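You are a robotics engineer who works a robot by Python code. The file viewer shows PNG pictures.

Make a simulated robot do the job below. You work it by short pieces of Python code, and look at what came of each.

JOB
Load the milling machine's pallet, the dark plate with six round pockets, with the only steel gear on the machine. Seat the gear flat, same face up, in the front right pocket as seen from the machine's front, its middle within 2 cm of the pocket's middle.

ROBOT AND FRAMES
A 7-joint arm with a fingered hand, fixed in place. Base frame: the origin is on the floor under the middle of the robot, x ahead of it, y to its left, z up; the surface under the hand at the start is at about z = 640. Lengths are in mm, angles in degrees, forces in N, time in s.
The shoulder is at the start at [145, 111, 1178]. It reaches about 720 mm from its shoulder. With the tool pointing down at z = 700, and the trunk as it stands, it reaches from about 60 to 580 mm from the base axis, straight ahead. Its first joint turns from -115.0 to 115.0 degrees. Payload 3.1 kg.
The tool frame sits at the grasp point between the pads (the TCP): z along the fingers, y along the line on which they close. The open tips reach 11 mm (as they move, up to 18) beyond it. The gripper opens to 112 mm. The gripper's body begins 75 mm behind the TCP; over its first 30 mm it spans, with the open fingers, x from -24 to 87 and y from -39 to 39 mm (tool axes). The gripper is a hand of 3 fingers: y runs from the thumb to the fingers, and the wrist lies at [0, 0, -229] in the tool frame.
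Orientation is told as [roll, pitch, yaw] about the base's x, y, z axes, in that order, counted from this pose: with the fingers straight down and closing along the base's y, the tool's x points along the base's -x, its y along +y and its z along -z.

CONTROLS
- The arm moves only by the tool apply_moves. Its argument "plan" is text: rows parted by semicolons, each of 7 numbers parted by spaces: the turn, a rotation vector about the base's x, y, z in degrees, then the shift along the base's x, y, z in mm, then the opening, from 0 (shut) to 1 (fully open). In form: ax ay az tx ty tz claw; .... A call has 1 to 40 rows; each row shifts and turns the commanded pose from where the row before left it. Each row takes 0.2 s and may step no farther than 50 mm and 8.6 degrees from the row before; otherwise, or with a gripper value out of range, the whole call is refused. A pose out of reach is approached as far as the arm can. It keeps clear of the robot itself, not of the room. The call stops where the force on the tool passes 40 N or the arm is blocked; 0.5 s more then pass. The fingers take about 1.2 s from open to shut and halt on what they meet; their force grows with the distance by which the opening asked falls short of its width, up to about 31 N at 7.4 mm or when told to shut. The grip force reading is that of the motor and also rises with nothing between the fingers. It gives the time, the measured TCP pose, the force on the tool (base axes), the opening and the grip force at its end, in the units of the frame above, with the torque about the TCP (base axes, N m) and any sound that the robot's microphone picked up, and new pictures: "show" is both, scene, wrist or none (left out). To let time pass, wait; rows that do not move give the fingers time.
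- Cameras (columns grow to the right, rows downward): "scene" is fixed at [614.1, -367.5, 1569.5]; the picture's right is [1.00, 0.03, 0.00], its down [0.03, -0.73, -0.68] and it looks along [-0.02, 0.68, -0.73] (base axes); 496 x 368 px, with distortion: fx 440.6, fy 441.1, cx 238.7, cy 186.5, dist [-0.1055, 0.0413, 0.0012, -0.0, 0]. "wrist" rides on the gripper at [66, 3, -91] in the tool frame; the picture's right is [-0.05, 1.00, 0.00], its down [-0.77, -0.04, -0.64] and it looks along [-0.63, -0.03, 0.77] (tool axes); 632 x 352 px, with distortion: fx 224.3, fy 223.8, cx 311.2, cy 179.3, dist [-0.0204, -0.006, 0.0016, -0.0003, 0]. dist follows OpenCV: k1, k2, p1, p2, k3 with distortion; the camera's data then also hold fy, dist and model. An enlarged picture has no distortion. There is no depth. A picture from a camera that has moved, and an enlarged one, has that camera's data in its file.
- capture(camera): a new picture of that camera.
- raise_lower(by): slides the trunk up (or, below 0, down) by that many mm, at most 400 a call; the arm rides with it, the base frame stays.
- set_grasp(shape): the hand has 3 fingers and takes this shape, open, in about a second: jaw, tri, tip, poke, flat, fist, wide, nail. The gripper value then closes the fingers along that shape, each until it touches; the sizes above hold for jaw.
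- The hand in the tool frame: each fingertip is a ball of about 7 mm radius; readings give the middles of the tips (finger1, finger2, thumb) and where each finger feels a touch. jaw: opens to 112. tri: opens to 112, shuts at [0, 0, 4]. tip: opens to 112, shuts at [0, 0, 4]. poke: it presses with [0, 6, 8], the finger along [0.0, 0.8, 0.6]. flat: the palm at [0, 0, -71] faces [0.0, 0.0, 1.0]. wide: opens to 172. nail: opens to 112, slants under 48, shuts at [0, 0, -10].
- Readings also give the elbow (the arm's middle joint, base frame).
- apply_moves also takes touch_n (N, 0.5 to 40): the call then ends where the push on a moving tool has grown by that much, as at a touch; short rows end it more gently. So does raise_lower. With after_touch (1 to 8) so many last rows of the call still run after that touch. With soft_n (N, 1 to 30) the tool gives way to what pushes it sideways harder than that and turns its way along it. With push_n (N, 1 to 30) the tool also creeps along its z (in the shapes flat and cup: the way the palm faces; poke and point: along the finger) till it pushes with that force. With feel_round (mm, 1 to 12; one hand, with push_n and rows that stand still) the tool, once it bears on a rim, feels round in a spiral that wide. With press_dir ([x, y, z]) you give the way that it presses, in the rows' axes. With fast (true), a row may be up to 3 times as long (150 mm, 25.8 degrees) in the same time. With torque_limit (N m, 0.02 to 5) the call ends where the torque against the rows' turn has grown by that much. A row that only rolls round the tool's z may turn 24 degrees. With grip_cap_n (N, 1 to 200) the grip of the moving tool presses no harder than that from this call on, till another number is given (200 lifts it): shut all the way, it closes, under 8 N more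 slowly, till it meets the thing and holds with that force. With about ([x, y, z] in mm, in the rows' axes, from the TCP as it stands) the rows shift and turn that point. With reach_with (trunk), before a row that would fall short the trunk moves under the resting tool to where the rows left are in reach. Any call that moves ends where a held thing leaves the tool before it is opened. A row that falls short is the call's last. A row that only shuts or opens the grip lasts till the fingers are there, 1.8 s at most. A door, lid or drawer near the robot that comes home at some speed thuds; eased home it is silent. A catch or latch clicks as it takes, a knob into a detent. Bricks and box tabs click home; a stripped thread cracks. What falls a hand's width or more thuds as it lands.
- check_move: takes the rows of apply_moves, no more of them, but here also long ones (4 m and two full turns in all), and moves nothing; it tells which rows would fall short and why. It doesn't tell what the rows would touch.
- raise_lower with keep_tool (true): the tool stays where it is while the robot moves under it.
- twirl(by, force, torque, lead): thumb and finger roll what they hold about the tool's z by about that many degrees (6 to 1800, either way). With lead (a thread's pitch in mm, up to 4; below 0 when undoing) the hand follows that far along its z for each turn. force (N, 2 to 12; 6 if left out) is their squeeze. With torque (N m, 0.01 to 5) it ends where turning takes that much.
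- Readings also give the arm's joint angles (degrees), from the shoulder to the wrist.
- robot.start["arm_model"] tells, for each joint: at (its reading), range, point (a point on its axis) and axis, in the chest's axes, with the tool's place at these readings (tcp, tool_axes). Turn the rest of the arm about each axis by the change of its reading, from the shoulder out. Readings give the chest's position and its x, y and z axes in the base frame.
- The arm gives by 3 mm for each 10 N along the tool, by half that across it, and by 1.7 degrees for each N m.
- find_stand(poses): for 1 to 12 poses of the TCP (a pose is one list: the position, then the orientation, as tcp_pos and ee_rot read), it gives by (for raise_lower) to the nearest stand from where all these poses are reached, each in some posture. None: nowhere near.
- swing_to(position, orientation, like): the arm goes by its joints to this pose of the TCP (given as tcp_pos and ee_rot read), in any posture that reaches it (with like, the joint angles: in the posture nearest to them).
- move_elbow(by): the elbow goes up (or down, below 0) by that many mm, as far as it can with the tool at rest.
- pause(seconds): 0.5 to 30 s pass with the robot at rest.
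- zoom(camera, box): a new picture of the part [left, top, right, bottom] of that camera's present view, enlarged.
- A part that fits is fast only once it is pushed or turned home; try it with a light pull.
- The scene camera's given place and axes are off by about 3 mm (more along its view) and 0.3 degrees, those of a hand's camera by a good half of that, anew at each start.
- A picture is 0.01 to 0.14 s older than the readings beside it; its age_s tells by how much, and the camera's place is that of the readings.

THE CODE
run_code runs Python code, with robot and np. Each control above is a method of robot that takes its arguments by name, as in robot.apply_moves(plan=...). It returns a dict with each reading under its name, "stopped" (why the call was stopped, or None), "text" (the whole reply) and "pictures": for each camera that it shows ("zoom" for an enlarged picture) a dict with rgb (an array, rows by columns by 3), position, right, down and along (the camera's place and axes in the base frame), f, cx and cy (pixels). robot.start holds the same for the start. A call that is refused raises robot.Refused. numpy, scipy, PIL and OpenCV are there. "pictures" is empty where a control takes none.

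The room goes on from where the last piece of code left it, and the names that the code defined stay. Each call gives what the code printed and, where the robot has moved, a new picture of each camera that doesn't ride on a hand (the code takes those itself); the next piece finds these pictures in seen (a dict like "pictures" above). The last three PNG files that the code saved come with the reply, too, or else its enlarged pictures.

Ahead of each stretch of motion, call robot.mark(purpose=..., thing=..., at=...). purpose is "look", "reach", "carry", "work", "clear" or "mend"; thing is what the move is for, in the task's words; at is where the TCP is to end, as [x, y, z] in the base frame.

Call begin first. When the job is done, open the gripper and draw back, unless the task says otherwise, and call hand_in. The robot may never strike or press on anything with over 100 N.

Request:
begin()

```text
The code runs in /workdir/runs/start0.
t: 0.0
tcp_pos: [353.7, 363.6, 1129.1]
ee_rot: [-0.2, 0.0, -0.1]
wrist_force: [0.1, 0.2, -0.3]
wrist_torque: [0.01, 0.02, -0.02]
finger_gap: 112.2
grasp_force: 0.0
shape: jaw
fingertips: [[10.0, 61.9, 4.8], [-10.5, 61.9, 4.5], [0.1, -63.7, 3.7]]
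joint angles: [-52.4, 2.2, 16.9, 95.3, 0.1, 67.8, -39.8]
elbow: [209.5, 189.1, 1414.7]
trunk travel left (down, up): [-775.0, 215.0]
chest position: [0.2, 3.2, 1198.5]
chest axes: [[1.0, -0.0002, -0.0008], [0.0002, 1.0, -0.0031], [0.0008, 0.0031, 1.0]]
at 0 s; pictures: scene
```

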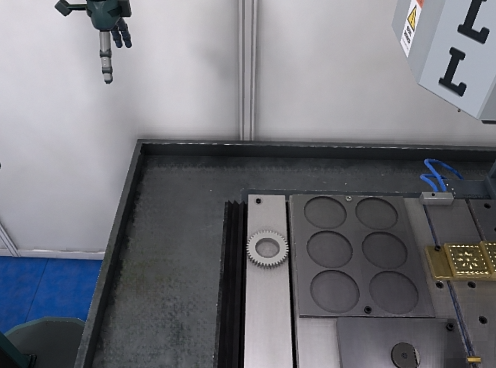

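```python
from PIL import Image
import json
print({k:(v if k!='pictures' else None) for k,v in robot.start.items()})
for k,v in robot.start['pictures'].items():
    print(k,{a:b for a,b in v.items() if a!='rgb'})
r=robot.capture(camera='scene'); p=r['pictures']['scene']
Image.fromarray(p['rgb']).resize((1488,1104),Image.LANCZOS).save('scene.png')
r=robot.capture(camera='wrist'); p=r['pictures']['wrist']
print({a:b for a,b in p.items() if a!='rgb'})
Image.fromarray(p['rgb']).resize((1264,704),Image.LANCZOS).save('wrist.png')
r=robot.zoom(camera='scene',box=[220,170,460,350]); z0=r['pictures']['zoom']
print({a:b for a,b in z0.items() if a!='rgb'}, z0['rgb'].shape)
Image.fromarray(z0['rgb']).save('z0.png')
```

```text
{'stopped': None, 'text': 't: 0.0\ntcp_pos: [353.7, 363.6, 1129.1]\nee_rot: [-0.2, 0.0, -0.1]\nwrist_force: [0.1, 0.2, -0.3]\nwrist_torque: [0.01, 0.02, -0.02]\nfinger_gap: 112.2\ngrasp_force: 0.0\nshape: jaw\nfingertips: [[10.0, 61.9, 4.8], [-10.5, 61.9, 4.5], [0.1, -63.7, 3.7]]\njoint angles: [-52.4, 2.2, 16.9, 95.3, 0.1, 67.8, -39.8]\nelbow: [209.5, 189.1, 1414.7]\ntrunk travel left (down, up): [-775.0, 215.0]\nchest position: [0.2, 3.2, 1198.5]\nchest axes: [[1.0, -0.0002, -0.0008], [0.0002, 1.0, -0.0031], [0.0008, 0.0031, 1.0]]', 't': 0.0, 'tcp_pos': [353.7, 363.6, 1129.1], 'ee_rot': [-0.2, 0.0, -0.1], 'wrist_force': [0.1, 0.2, -0.3], 'wrist_torque': [0.01, 0.02, -0.02], 'finger_gap': 112.2, 'grasp_force': 0.0, 'shape': 'jaw', 'fingertips': [[10.0, 61.9, 4.8], [-10.5, 61.9, 4.5], [0.1, -63.7, 3.7]], 'joint angles': [-52.4, 2.2, 16.9, 95.3, 0.1, 67.8, -39.8], 'elbow': [209.5, 189.1, 1414.7], 'trunk travel left (down, up)': [-775.0, 215.0], 'chest position': [0.2, 3.2, 1198.5], 'chest axes': [[1.0, -0.0002, -0.0008], [0.0002, 1.0, -0.0031], [0.0008, 0.0031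, 1.0]], 'pictures': None, 'arm_model': {'at': [-52.4, 2.15, 16.86, 95.28, 0.08, 67.77, -39.77], 'range': [[-112.0, 112.0], [-135.0, 135.0], [-18.0, 155.0], [2.0, 147.0], [-164.0, 164.0], [-115.0, 115.0], [-172.0, 172.0]], 'point': [[59.2, -3.4, -99.9], [144.5, 107.3, -19.4], [144.5, 107.2, 0.6], [208.5, 183.6, 216.5], [259.6, 245.1, 220.3], [351.1, 355.3, 162.5], [351.2, 355.6, 92.5]], 'axis': [[0.0008, 0.0031, -1.0], [0.0008, 0.0031, -1.0], [-0.7688, 0.6395, 0.0014], [-0.7688, 0.6395, 0.0014], [0.5926, 0.7133, -0.3742], [-0.7685, 0.6399, 0.0026], [0.0008, 0.0051, -1.0]], 'slides': [False, False, False, False, False, False, False], 'tcp': [351.3, 356.4, -66.2], 'tool_axes': [[-1.0, 0.0002, -0.0008], [0.0002, 1.0, 0.0051], [0.0008, 0.0051, -1.0]]}}
scene {'position': array([ 614.1, -367.5, 1569.5]), 'right': array([0.9994, 0.0348, 0.    ]), 'down': array([ 0.0255, -0.7314, -0.6815]), 'along': array([-0.0237,  0.6811, -0.7318]), 'f': 440.6, 'cx': 238.7, 'cy': 186.5, 'fy': 441.1, 'dist': array([-0.1055,  0.0413,  0.0012, -0.    ,  0.    ]), 'model': 'radial', 'age_s': 0.052}
wrist {'position': array([ 286.5,  365.3, 1219.3]), 'right': array([ 4.640e-02,  9.989e-01, -9.000e-04]), 'down': array([ 0.7712, -0.0352,  0.6356]), 'along': array([ 0.6348, -0.0302, -0.772 ]), 'f': 224.3, 'cx': 311.2, 'cy': 179.3, 'fy': 223.8, 'dist': array([-0.0204, -0.006 ,  0.0016, -0.0003,  0.    ]), 'model': 'radial', 'age_s': 0.036}
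{'position': array([ 286.5,  365.3, 1219.3]), 'right': array([ 4.640e-02,  9.989e-01, -9.000e-04]), 'down': array([ 0.7712, -0.0352,  0.6356]), 'along': array([ 0.6348, -0.0302, -0.772 ]), 'f': 224.3, 'cx': 311.2, 'cy': 179.3, 'fy': 223.8, 'dist': array([-0.0204, -0.006 ,  0.0016, -0.0003,  0.    ]), 'model': 'radial', 'age_s': 0.036}
{'position': array([ 614.1, -367.5, 1569.5]), 'right': array([0.9994, 0.0348, 0.    ]), 'down': array([ 0.0255, -0.7314, -0.6815]), 'along': array([-0.0237,  0.6811, -0.7318]), 'f': 872.5, 'cx': 39.4, 'cy': 33.7, 'age_s': 0.052} (369, 496, 3)
at 0 s; pictures: scene.png, wrist.png, z0.png
```

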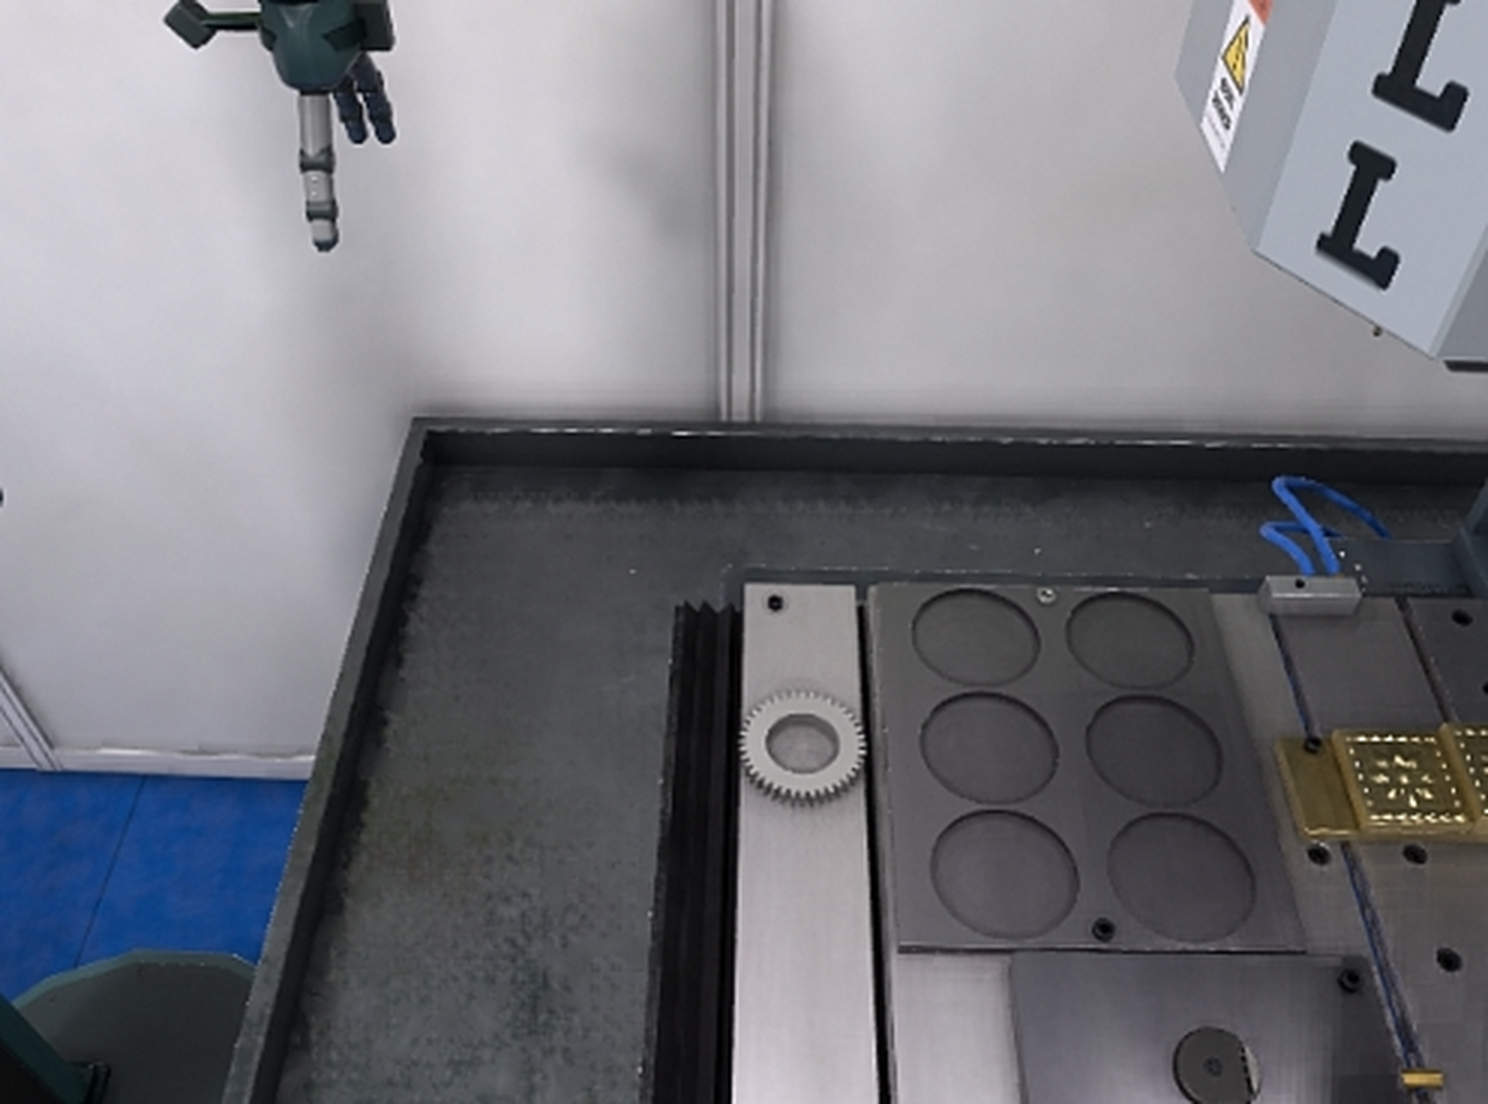

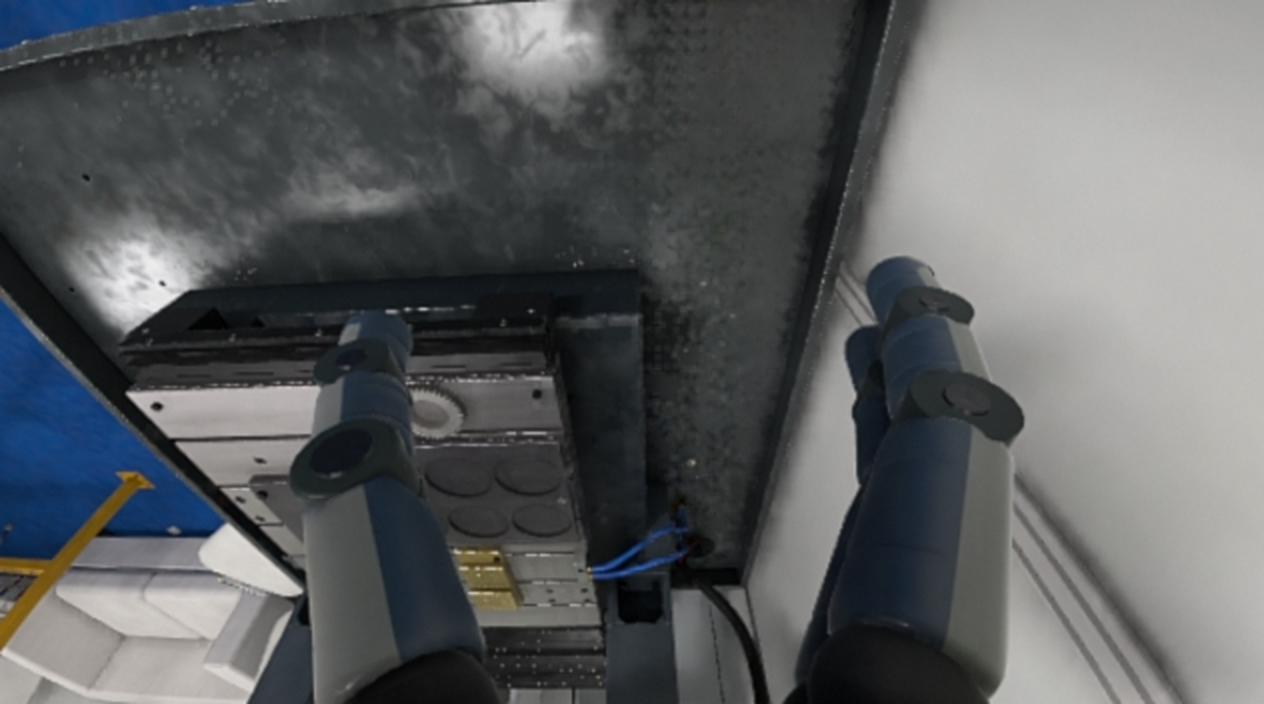

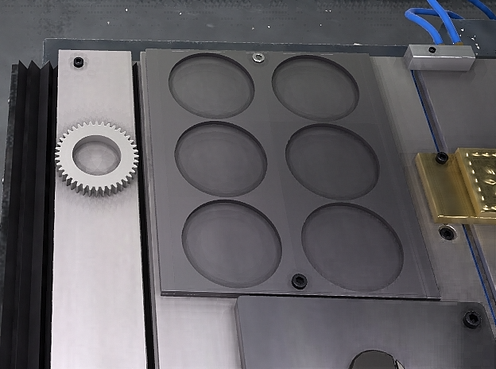

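```python
import cv2
def Z(cam,box,name,s=2):
    r=robot.zoom(camera=cam,box=box); z=r['pictures']['zoom']
    im=Image.fromarray(z['rgb']); im.resize((im.width*s,im.height*s),Image.LANCZOS).save(name)
    print(name,{a:b for a,b in z.items() if a!='rgb'}, z['rgb'].shape)
    return z
zg=Z('scene',[228,218,308,278],'zg.png')
zw=Z('wrist',[180,170,330,280],'zw.png')
zh=Z('scene',[360,0,496,140],'zh.png')
```

```text
zg.png {'position': array([ 614.1, -367.5, 1569.5]), 'right': array([0.9994, 0.0348, 0.    ]), 'down': array([ 0.0255, -0.7314, -0.6815]), 'along': array([-0.0237,  0.6811, -0.7318]), 'f': 2685.1, 'cx': 68.0, 'cy': -191.7, 'age_s': 0.052} (369, 496, 3)
zw.png {'position': array([ 286.5,  365.3, 1219.3]), 'right': array([ 4.640e-02,  9.989e-01, -9.000e-04]), 'down': array([ 0.7712, -0.0352,  0.6356]), 'along': array([ 0.6348, -0.0302, -0.772 ]), 'f': 707.3, 'cx': 495.4, 'cy': 29.7, 'age_s': 0.036} (351, 632, 3)
zh.png {'position': array([ 614.1, -367.5, 1569.5]), 'right': array([0.9994, 0.0348, 0.    ]), 'down': array([ 0.0255, -0.7314, -0.6815]), 'along': array([-0.0237,  0.6811, -0.7318]), 'f': 1090.0, 'cx': -176.2, 'cy': 484.8, 'age_s': 0.052} (369, 496, 3)
at 0 s; pictures: zg.png, zw.png, zh.png
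```

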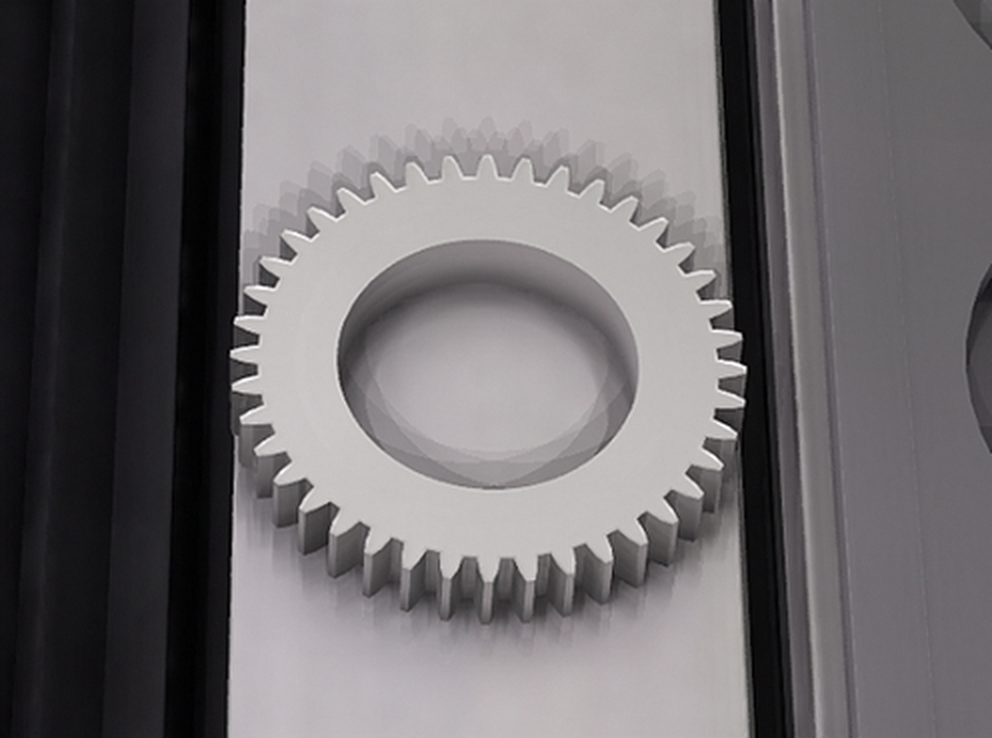

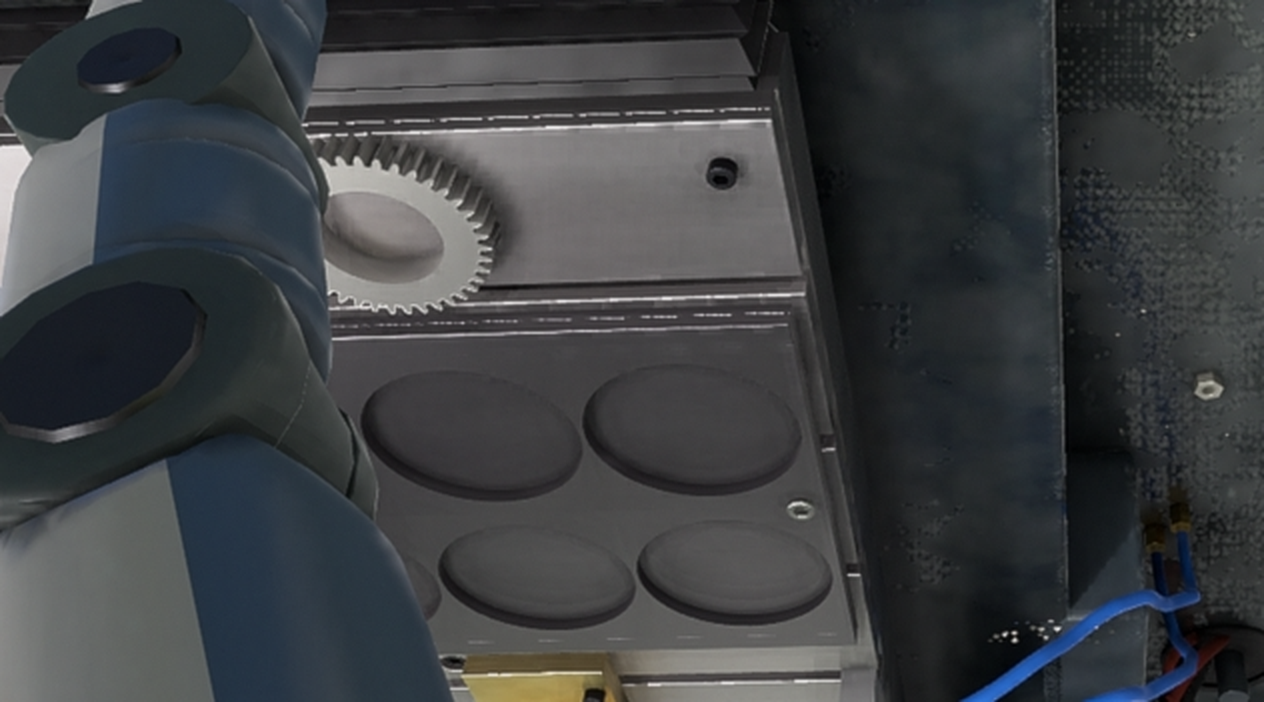

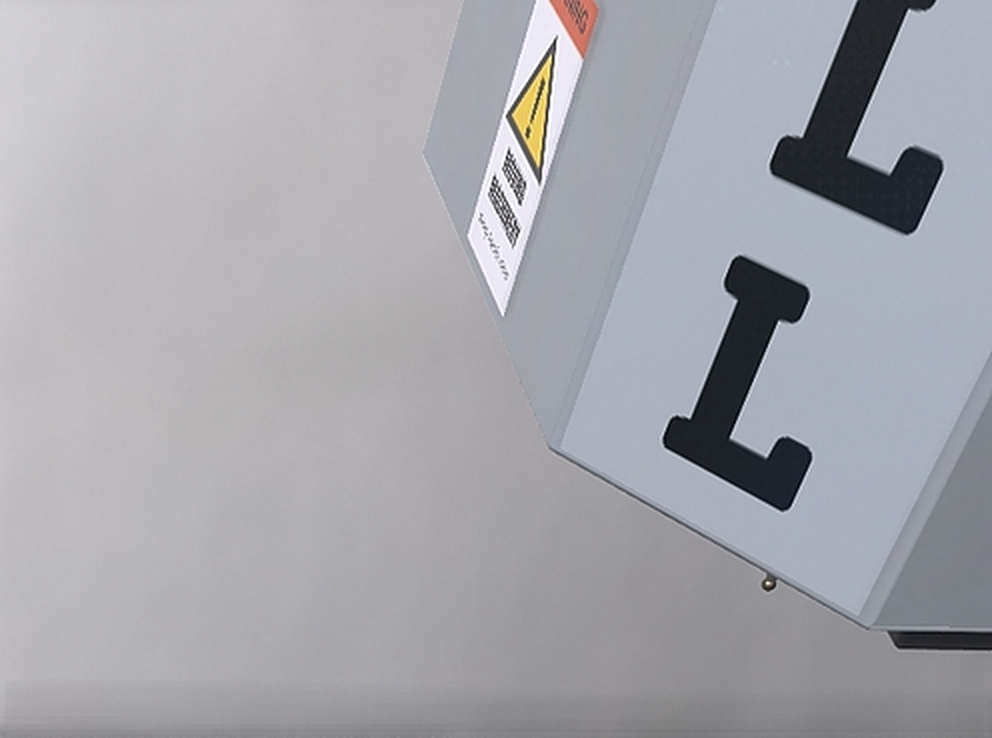

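```python
def ray(p,u,v):
    if 'dist' in p:
        K=np.array([[p['f'],0,p['cx']],[0,p['fy'],p['cy']],[0,0,1]])
        x,y=cv2.undistortPoints(np.array([[[u,v]]],float),K,np.array(p['dist'],float))[0,0]
    else:
        x=(u-p['cx'])/p['f']; y=(v-p['cy'])/p['f']
    d=np.array(p['right'])*x+np.array(p['down'])*y+np.array(p['along'])
    return np.array(p['position'],float), d/np.linalg.norm(d)
def tri(*rays):
    A=np.zeros((3,3));b=np.zeros(3)
    for o,d in rays:
        M=np.eye(3)-np.outer(d,d);A+=M;b+=M@o
    X=np.linalg.solve(A,b)
    return X.round(1),[round(float(np.linalg.norm(np.cross(X-o,d))),1) for o,d in rays]
def onz(p,u,v,z):
    o,d=ray(p,u,v); return o+d*(z-o[2])/d[2]
def proj(p,X):
    X=np.atleast_2d(X)-p['position']
    c=np.stack([X@p['right'],X@p['down'],X@p['along']],1)
    if 'dist' in p:
        K=np.array([[p['f'],0,p['cx']],[0,p['fy'],p['cy']],[0,0,1]])
        return cv2.projectPoints(c,np.zeros(3),np.zeros(3),K,np.array(p['dist'],float))[0][:,0]
    return np.stack([p['cx']+p['f']*c[:,0]/c[:,2],p['cy']+p['f']*c[:,1]/c[:,2]],1)
h=lambda a:(a+0.5)/2-0.5
print('bolt',tri(ray(z0,78.5,62),ray(zw,h(722),h(178))))
print('bolt2',tri(ray(z0,258,57.5),ray(zw,h(800),h(510))))
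print('pocket FL',tri(ray(z0,211.5,86),ray(zw,h(692),h(430))))
print('pocket FM',tri(ray(z0,221,159),ray(zw,h(472),h(436))))
print('pocket BL',tri(ray(z0,315.5,88),ray(zw,h(735),h(572))))
print('pocket BM',tri(ray(z0,332,161),ray(zw,h(538),h(574))))
print('gear',tri(ray(zg,h(488),h(363)),ray(zw,h(379),h(237))))
zp=Z('scene',[295,255,375,325],'zp.png')
za=Z('scene',[280,180,440,330],'za.png')
zw2=Z('wrist',[0,150,400,352],'zw2.png')
```

```text
bolt (array([634.2, 253.4, 858.2]), [0.8, 0.8])
bolt2 (array([825.8, 257. , 868.7]), [0.9, 0.9])
pocket FL (array([772.7, 218.8, 864.5]), [1.3, 1.3])
pocket FM (array([772.6, 126.6, 864.8]), [1.5, 1.5])
pocket BL (array([880.7, 219.3, 865.2]), [1.3, 1.3])
pocket BM (array([879.8, 127.5, 864.8]), [1.9, 1.9])
gear (array([651.6, 126.9, 865.6]), [1.3, 1.3])
zp.png {'position': array([ 614.1, -367.5, 1569.5]), 'right': array([0.9994, 0.0348, 0.    ]), 'down': array([ 0.0255, -0.7314, -0.6815]), 'along': array([-0.0237,  0.6811, -0.7318]), 'f': 2251.0, 'cx': -251.3, 'cy': -351.1, 'age_s': 0.052} (369, 496, 3)
za.png {'position': array([ 614.1, -367.5, 1569.5]), 'right': array([0.9994, 0.0348, 0.    ]), 'down': array([ 0.0255, -0.7314, -0.6815]), 'along': array([-0.0237,  0.6811, -0.7318]), 'f': 1052.5, 'cx': -49.4, 'cy': 16.1, 'age_s': 0.052} (369, 496, 3)
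zw2.png {'position': array([ 286.5,  365.3, 1219.3]), 'right': array([ 4.640e-02,  9.989e-01, -9.000e-04]), 'down': array([ 0.7712, -0.0352,  0.6356]), 'along': array([ 0.6348, -0.0302, -0.772 ]), 'f': 316.6, 'cx': 504.2, 'cy': 59.1, 'age_s': 0.036} (351, 632, 3)
at 0 s; pictures: zp.png, za.png, zw2.png
```

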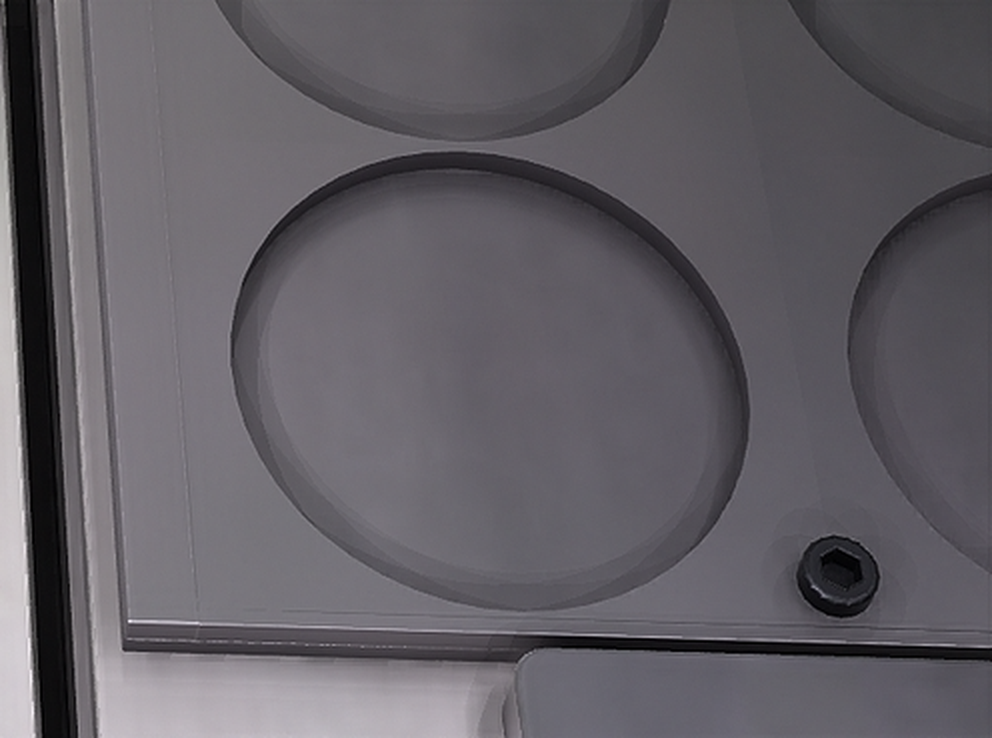

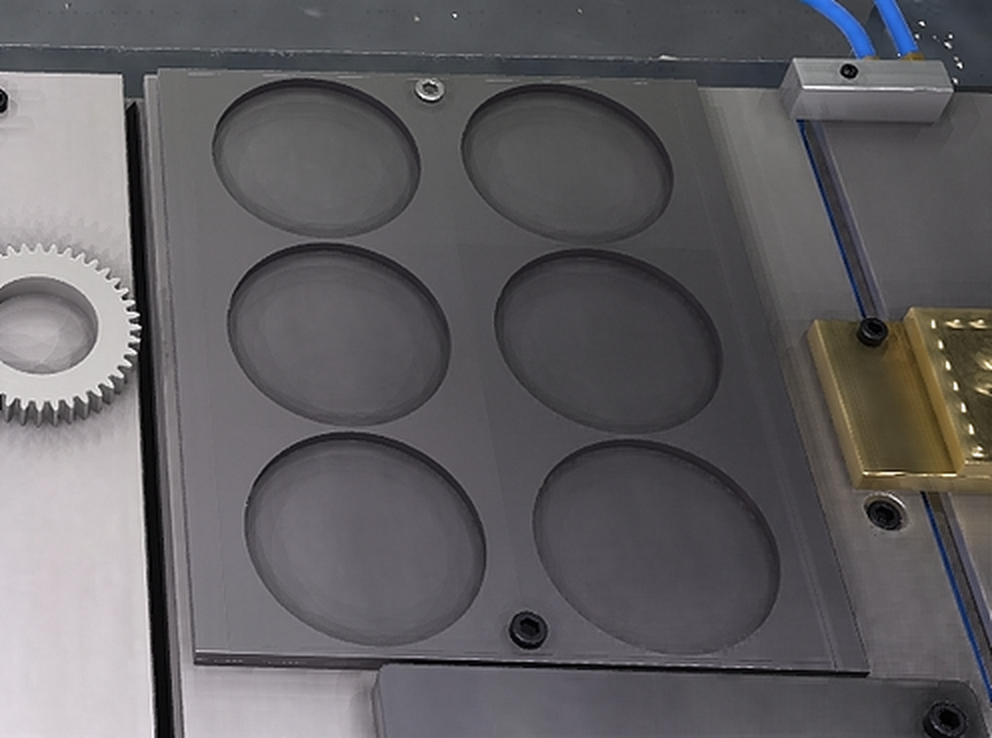

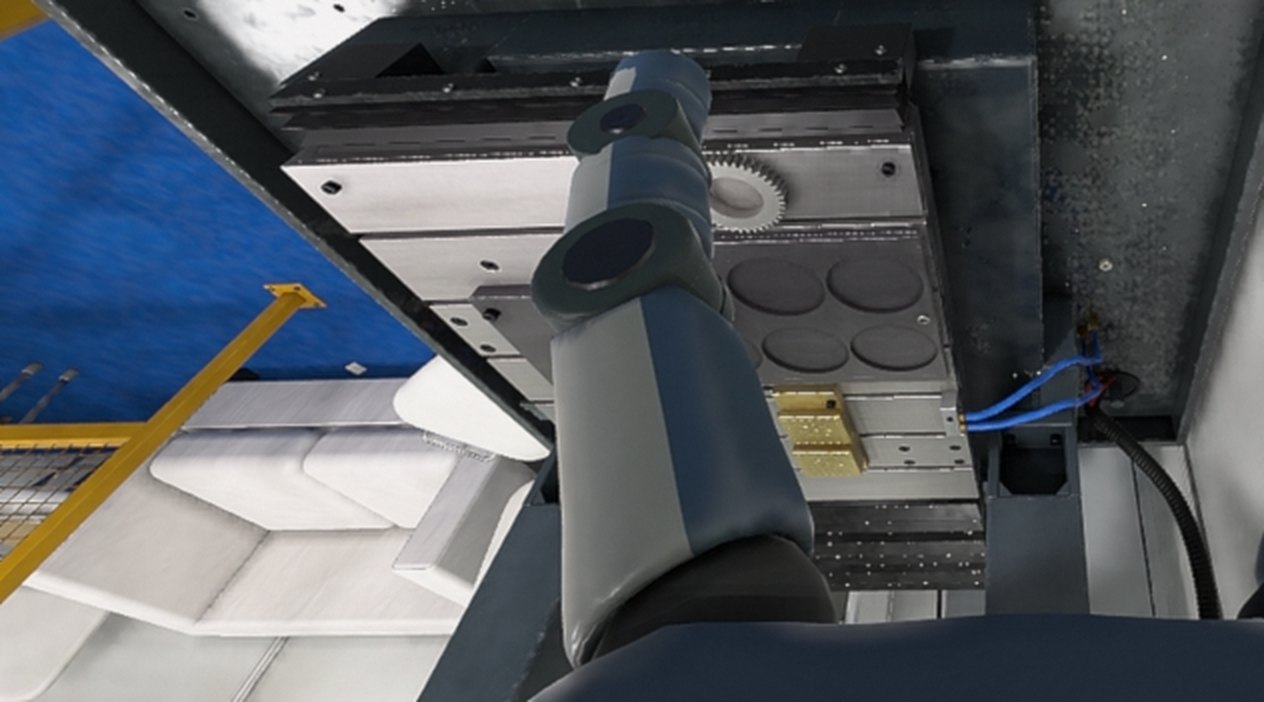

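```python
def circ(P):
    P=np.array(P)[:,:2];A=np.c_[2*P,np.ones(len(P))];s=np.linalg.lstsq(A,(P**2).sum(1),rcond=None)[0]
    r=np.sqrt(s[2]+s[0]**2+s[1]**2);return s[:2].round(1),round(2*r,1),np.abs(np.linalg.norm(P-s[:2],axis=1)-r).max().round(2)
tips=[(231,354),(746,371),(488,155),(488,582),(283,235),(692,246),(303,508),(672,518),(372,176),(604,183),(408,567),(568,571)]
print('gear OD',circ([onz(zg,h(u),h(v),865.6) for u,v in tips]))
bore=[(337,360),(639,366),(488,239),(492,489),(380,275),(598,280),(385,453),(595,452)]
print('bore',circ([onz(zg,h(u),h(v),865.6) for u,v in bore]))
# thickness
T=onz(zg,h(488),h(582),865.6)
for d in (8,10,12,14): print(d,proj(zg,T-[0,0,d])*2+0.5)
pk=[(231,350),(749,415),(455,151),(525,610),(300,205),(650,223),(300,516),(690,549)]
print('pocket',circ([onz(zp,h(u),h(v),864.8) for u,v in pk]))
T=onz(zp,h(455),h(151),864.8)
for d in (3,4,5,6): print(d,proj(zp,T-[0,0,d])*2+0.5)
T=onz(zp,h(128),h(621),864.8); print(T)
for d in (6,8,10,12): print(d,proj(zp,T-[0,0,d])*2+0.5)
print('next plate',onz(zp,h(530),h(651),875),onz(zp,h(530),h(651),885))
for n,u,v in [('a',h(424),h(153)),('b',h(551),h(447)),('c',h(868),h(628))]:
    print(n,[onz(zh,u,v,z).round() for z in (1000,1050,1100,1150,1200,1250)])
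for yaw in (0,90,-90,180):
    print(yaw,robot.find_stand(poses=[[651,127,862,0,0,yaw],[772,35,866,0,0,yaw],[772,35,930,0,0,yaw]])['text'])
```

```text
gear OD (array([652.6, 128.4]), np.float64(81.3), np.float64(0.57))
bore (array([652.6, 128.3]), np.float64(47.9), np.float64(0.45))
8 [[485.64834268 610.32888581]]
10 [[485.03362871 617.38514976]]
12 [[484.42107548 624.41661073]]
14 [[483.81067162 631.42339925]]
pocket (array([773.4,  37.7]), np.float64(89.7), np.float64(0.58))
3 [[452.56524353 159.83249767]]
4 [[451.71481615 162.79981445]]
5 [[450.86590256 165.76184929]]
6 [[450.01849873 168.71861629]]
[707.6046813  -11.31661272 864.8       ]
6 [[124.49693081 637.49022373]]
8 [[123.29330044 642.97125689]]
10 [[122.09428531 648.43127339]]
12 [[120.89985894 653.87039386]]
next plate [772.10528451 -19.4840564  875.        ] [769.83019042 -24.49508511 885.        ]
a [array([1000.,  789., 1000.]), array([ 966.,  688., 1050.]), array([ 932.,  586., 1100.]), array([ 898.,  485., 1150.]), array([ 864.,  383., 1200.]), array([ 830.,  281., 1250.])]
b [array([ 999.,  505., 1000.]), array([ 965.,  429., 1050.]), array([ 931.,  352., 1100.]), array([ 898.,  275., 1150.]), array([ 864.,  199., 1200.]), array([ 830.,  122., 1250.])]
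c [array([1099.,  376., 1000.]), array([1056.,  310., 1050.]), array([1013.,  245., 1100.]), array([ 971.,  180., 1150.]), array([ 928.,  115., 1200.]), array([ 886.,   49., 1250.])]
0 by: None
90 by: None
-90 by: None
180 by: None
at 0 s; pictures: scene
```

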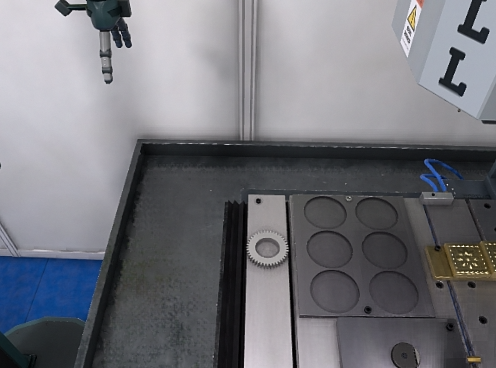

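```python
from scipy.spatial.transform import Rotation as Rot
for pitch in (-20,-24,-26,-28,-30,-32,-34,-36,-40):
    print(pitch,'pocket',robot.find_stand(poses=[[773,37,870,0,pitch,0],[773,37,900,0,pitch,0]])['text'],
      '| both',robot.find_stand(poses=[[652,128,862,0,pitch,0],[652,128,910,0,pitch,0],[773,37,870,0,pitch,0],[773,37,900,0,pitch,0]])['text'])
for pitch in (0,-5,-10,-15):
    print(pitch,'gear',robot.find_stand(poses=[[652,128,862,0,pitch,0]])['text'])
for pitch in (-30,-32,-35):
    print(robot.check_move(plan=f"0 {pitch} 0 298 -236 -200 1; 0 0 0 0 0 -66 1; 0 0 0 0 0 40 1; 0 0 0 121 -91 0 1; 0 0 0 0 0 -32 1")['text'])
```

```text
-20 pocket by: None | both by: None
-24 pocket by: None | both by: None
-26 pocket by: None | both by: None
-28 pocket by: None | both by: None
-30 pocket by: None | both by: None
-32 pocket by: None | both by: None
-34 pocket by: None | both by: None
-36 pocket by: None | both by: None
-40 pocket by: None | both by: None
0 gear by: None
-5 gear by: None
-10 gear by: None
-15 gear by: -100.0
would fall short: row 5 (row 5: the arm can't take that pose from this posture; short by 32.0 mm and 0.0 degrees; the last pose is in reach with the trunk moved by -50.0 mm; with reach_with the robot looks for a place from which the rows are in reach)
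fingertips at the last pose, as now bent (base frame): [[765.0, 97.0, 862.0], [782.0, 97.0, 872.0], [773.0, -28.0, 868.0]]
would fall short: row 5 (row 5: the arm can't take that pose from this posture; short by 10.0 mm and 0.0 degrees; the last pose is in reach with the trunk moved by -100.0 mm; with reach_with the robot looks for a place from which the rows are in reach)
fingertips at the last pose, as now bent (base frame): [[765.0, 97.0, 862.0], [782.0, 97.0, 873.0], [773.0, -28.0, 868.0]]
every row is in reach
fingertips at the last pose, as now bent (base frame): [[766.0, 97.0, 862.0], [782.0, 97.0, 873.0], [773.0, -28.0, 868.0]]
at 0 s; pictures: scene
```

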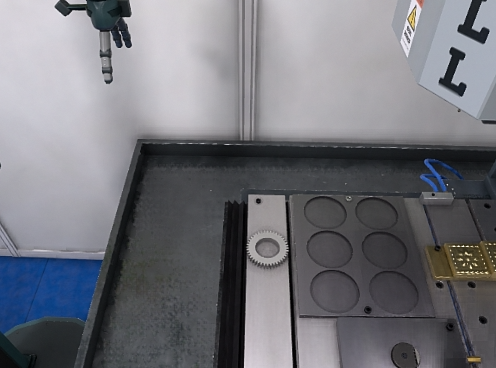

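```python
robot.mark(purpose='reach',thing='steel gear',at=[652,128,863])
r=robot.set_grasp(shape='tip'); print(r['text'])
p=robot.capture(camera='wrist')['pictures']['wrist']
Image.fromarray(p['rgb']).resize((1264,704),Image.LANCZOS).save('wrist.png')
zf=Z('scene',[45,0,165,90],'zf.png')
```

```text
t: 0.9
tcp_pos: [353.6, 363.9, 1129.4]
ee_rot: [-0.2, 0.1, -0.1]
wrist_force: [1.5, 0.0, 0.7]
wrist_torque: [0.03, -0.05, -0.02]
finger_gap: 112.2
grasp_force: 0.0
shape: tip
fingertips: [[10.0, 61.9, 4.8], [-10.5, 61.9, 4.5], [0.1, -63.7, 3.7]]
joint angles: [-52.4, 2.1, 17.0, 95.1, 0.1, 68.0, -39.7]
elbow: [209.5, 189.1, 1414.7]
trunk travel left (down, up): [-775.0, 215.0]
chest position: [0.2, 3.2, 1198.5]
chest axes: [[1.0, 0.0, -0.0008], [0.0, 1.0, -0.0031], [0.0008, 0.0031, 1.0]]
zf.png {'position': array([ 614.1, -367.5, 1569.5]), 'right': array([0.9994, 0.0348, 0.    ]), 'down': array([ 0.0255, -0.7314, -0.6815]), 'along': array([-0.0237,  0.6811, -0.7318]), 'f': 1685.8, 'cx': 774.8, 'cy': 740.9, 'age_s': 0.083} (369, 496, 3)
at 1 s; pictures: scene, wrist.png, zf.png
```

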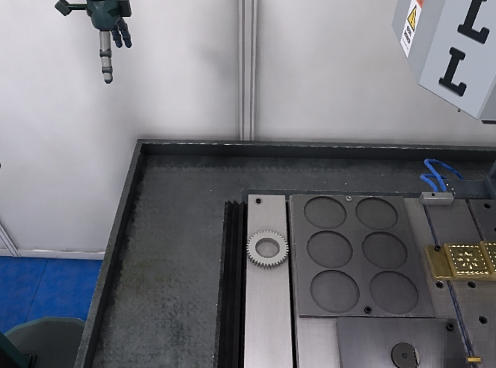

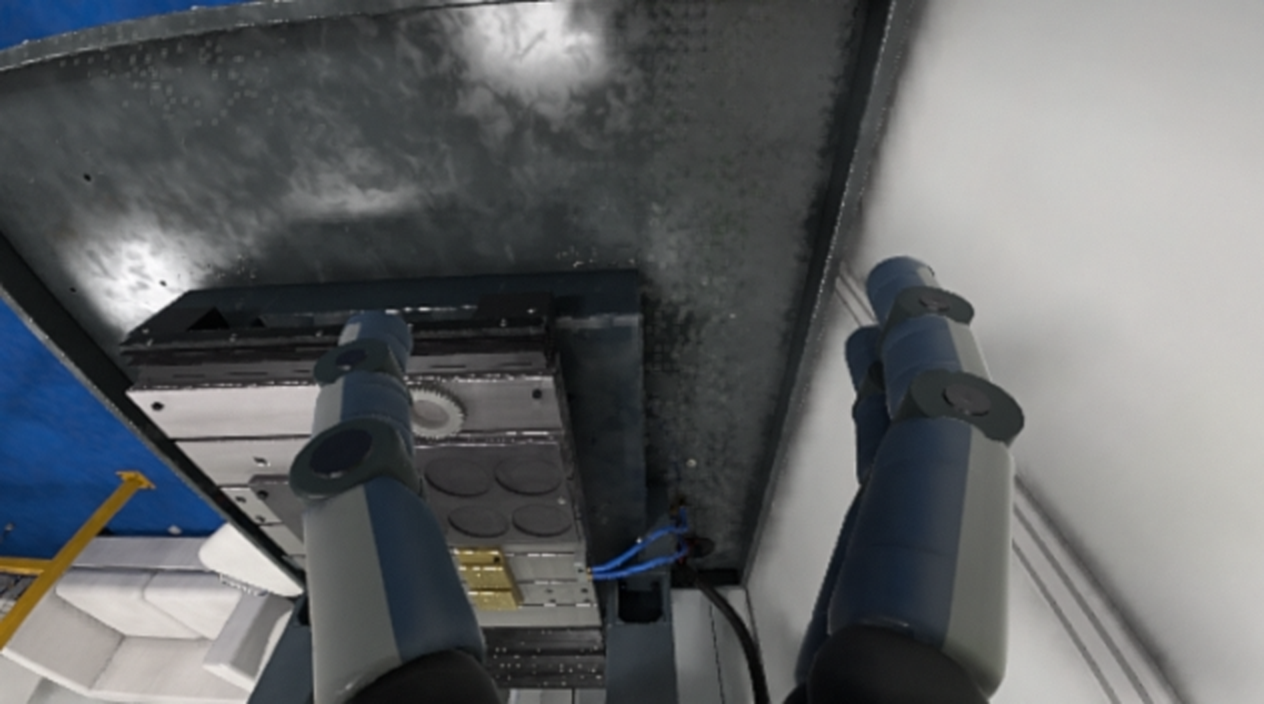

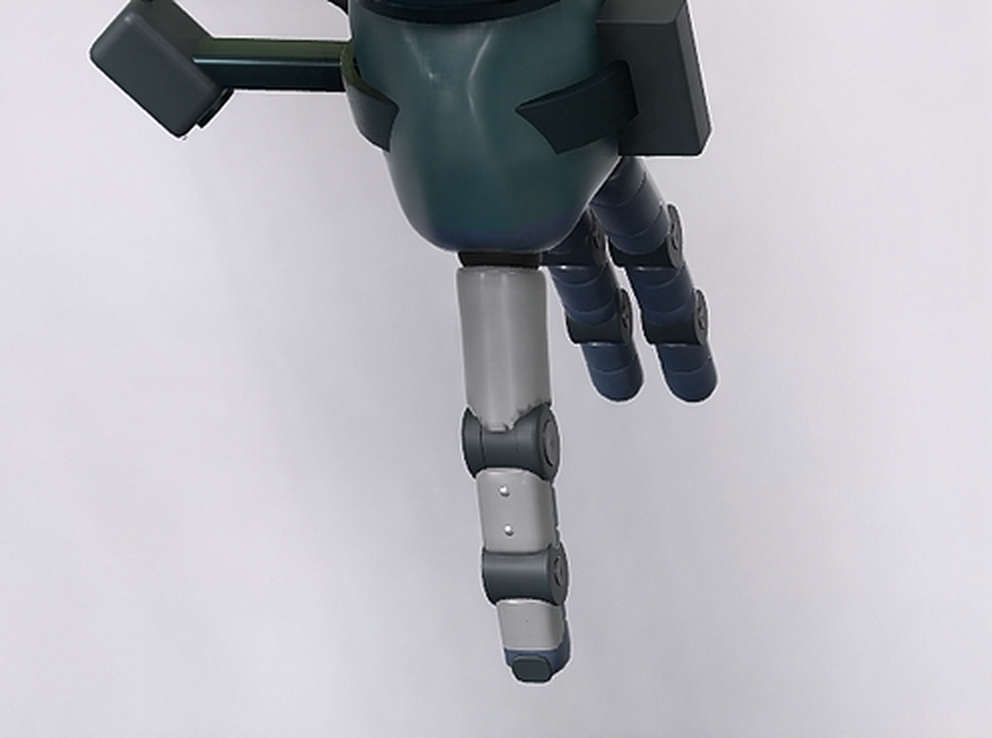

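```python
R0=np.diag([-1.,1,-1])
def Rof(e): return Rot.from_euler('xyz',e,degrees=True).as_matrix()@R0
def eof(R): return Rot.from_matrix(R@R0).as_euler('xyz',degrees=True)
def Rgrip(th,psi): return Rot.from_euler('y',-th,degrees=True).as_matrix()@R0@Rot.from_euler('z',psi,degrees=True).as_matrix()
def tipsW(r): return np.array(r['tcp_pos'])+np.array(r['fingertips'])@Rof(r['ee_rot']).T
def plan_from(P,Rs,G):
    rows=[]
    for i in range(1,len(P)):
        w=Rot.from_matrix(Rs[i]@Rs[i-1].T).as_rotvec(degrees=True); d=P[i]-P[i-1]
        rows.append(' '.join(f'{x:.3f}' for x in [*w,*d,G[i]]))
    return '; '.join(rows)
def bez(C,s):
    C=[np.array(c,float) for c in C]
    while len(C)>1: C=[a*(1-s)+b*s for a,b in zip(C[:-1],C[1:])]
    return C[0]
def path(C,Ra,Rb,ga,gb,n):
    S=0.5-0.5*np.cos(np.pi*np.arange(n+1)/n)
    w=Rot.from_matrix(Rb@Ra.T).as_rotvec()
    return plan_from([bez(C,s) for s in S],[Rot.from_rotvec(w*s).as_matrix()@Ra for s in S],[ga+(gb-ga)*s for s in S])
RG=Rgrip(34,6); print(eof(RG))
robot.mark(purpose='reach',thing='steel gear',at=[645,128,905])
r=robot.raise_lower(by=-110); print(r['text'])
p0=np.array(r['tcp_pos']); Ra=Rof(r['ee_rot'])
pre=np.array([645,128,905.])
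pl=path([p0,[590,150,990],pre],Ra,RG,1,0.89,16)
print(robot.check_move(plan=pl+'; 0 0 0 7 0 -33 0.89; 0 0 0 0 0 40 0.7; 0 0 0 122 -91 0 0.7; 0 0 0 0 0 -34 0.7; 0 0 0 8 0 0 0.7')['text'])
```

```text
[  4.03298452 -33.78855317  -7.22533362]
t: 2.8
tcp_pos: [353.5, 363.6, 1019.2]
ee_rot: [-0.2, 0.1, -0.1]
wrist_force: [0.3, 0.7, -0.1]
wrist_torque: [-0.01, 0.02, -0.02]
finger_gap: 112.2
grasp_force: 0.0
shape: tip
fingertips: [[10.0, 61.9, 4.8], [-10.5, 61.9, 4.5], [0.1, -63.7, 3.7]]
joint angles: [-52.2, 1.8, 16.8, 95.2, 0.1, 67.9, -39.6]
elbow: [208.8, 185.5, 1303.6]
trunk travel left (down, up): [-665.0, 325.0]
chest position: [0.5, 3.8, 1087.6]
chest axes: [[1.0, 0.0, -0.0007], [0.0, 1.0, -0.003], [0.0007, 0.003, 1.0]]
every row is in reach
fingertips at the last pose, as now bent (base frame): [[780.0, 98.0, 872.0], [797.0, 96.0, 884.0], [778.0, -27.0, 871.0]]
at 3 s; pictures: scene
```

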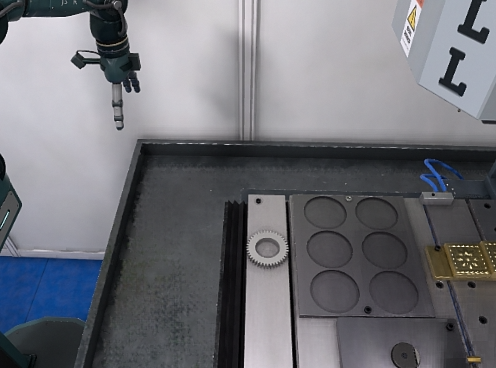

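```python
robot.mark(purpose='reach',thing='steel gear',at=[645,128,905])
r=robot.apply_moves(plan=pl,show='wrist'); print(r['text']); print(tipsW(r).round(1))
w1=r['pictures']['wrist']; r1=r
Image.fromarray(w1['rgb']).resize((1264,704),Image.LANCZOS).save('wrist.png')
zs1=Z('scene',[215,180,325,280],'zs1.png')
zw1=Z('wrist',[170,0,460,160],'zw1.png')
```

```text
t: 6.9
tcp_pos: [643.4, 126.1, 906.6]
ee_rot: [4.0, -34.0, -6.7]
wrist_force: [0.2, 0.5, 0.8]
wrist_torque: [-0.01, 0.0, 0.0]
finger_gap: 99.8
grasp_force: 0.1
shape: tip
fingertips: [[10.1, 56.5, 4.3], [-9.9, 55.9, 3.8], [0.2, -58.3, 3.3]]
joint angles: [-35.7, 28.7, 38.3, 102.4, -34.1, 6.3, -44.6]
elbow: [345.3, 104.4, 1250.6]
joints allow a turn about the tool's z of: [260.0, -170.0]
trunk travel left (down, up): [-665.0, 325.0]
chest position: [2.2, 1.9, 1087.4]
chest axes: [[1.0, 0.0, -0.0017], [0.0, 1.0, -0.0021], [0.0017, 0.0021, 1.0]]
[[641.9 183.3 900.7]
 [658.  180.8 912.2]
 [640.6  68.1 900.4]]
zs1.png {'position': array([ 614.1, -367.5, 1569.5]), 'right': array([0.9994, 0.0348, 0.    ]), 'down': array([ 0.0255, -0.7314, -0.6815]), 'along': array([-0.0237,  0.6811, -0.7318]), 'f': 1614.3, 'cx': 132.1, 'cy': 23.8, 'age_s': 0.075} (369, 496, 3)
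zw1.png {'position': array([538.7, 135.2, 946.2]), 'right': array([0.1183, 0.9894, 0.0841]), 'down': array([ 0.2769, -0.1142,  0.9541]), 'along': array([ 0.9536, -0.0895, -0.2874]), 'f': 470.9, 'cx': 307.0, 'cy': 391.7, 'age_s': 0.025} (351, 632, 3)
at 7 s; pictures: scene, wrist.png, zs1.png, zw1.png
```

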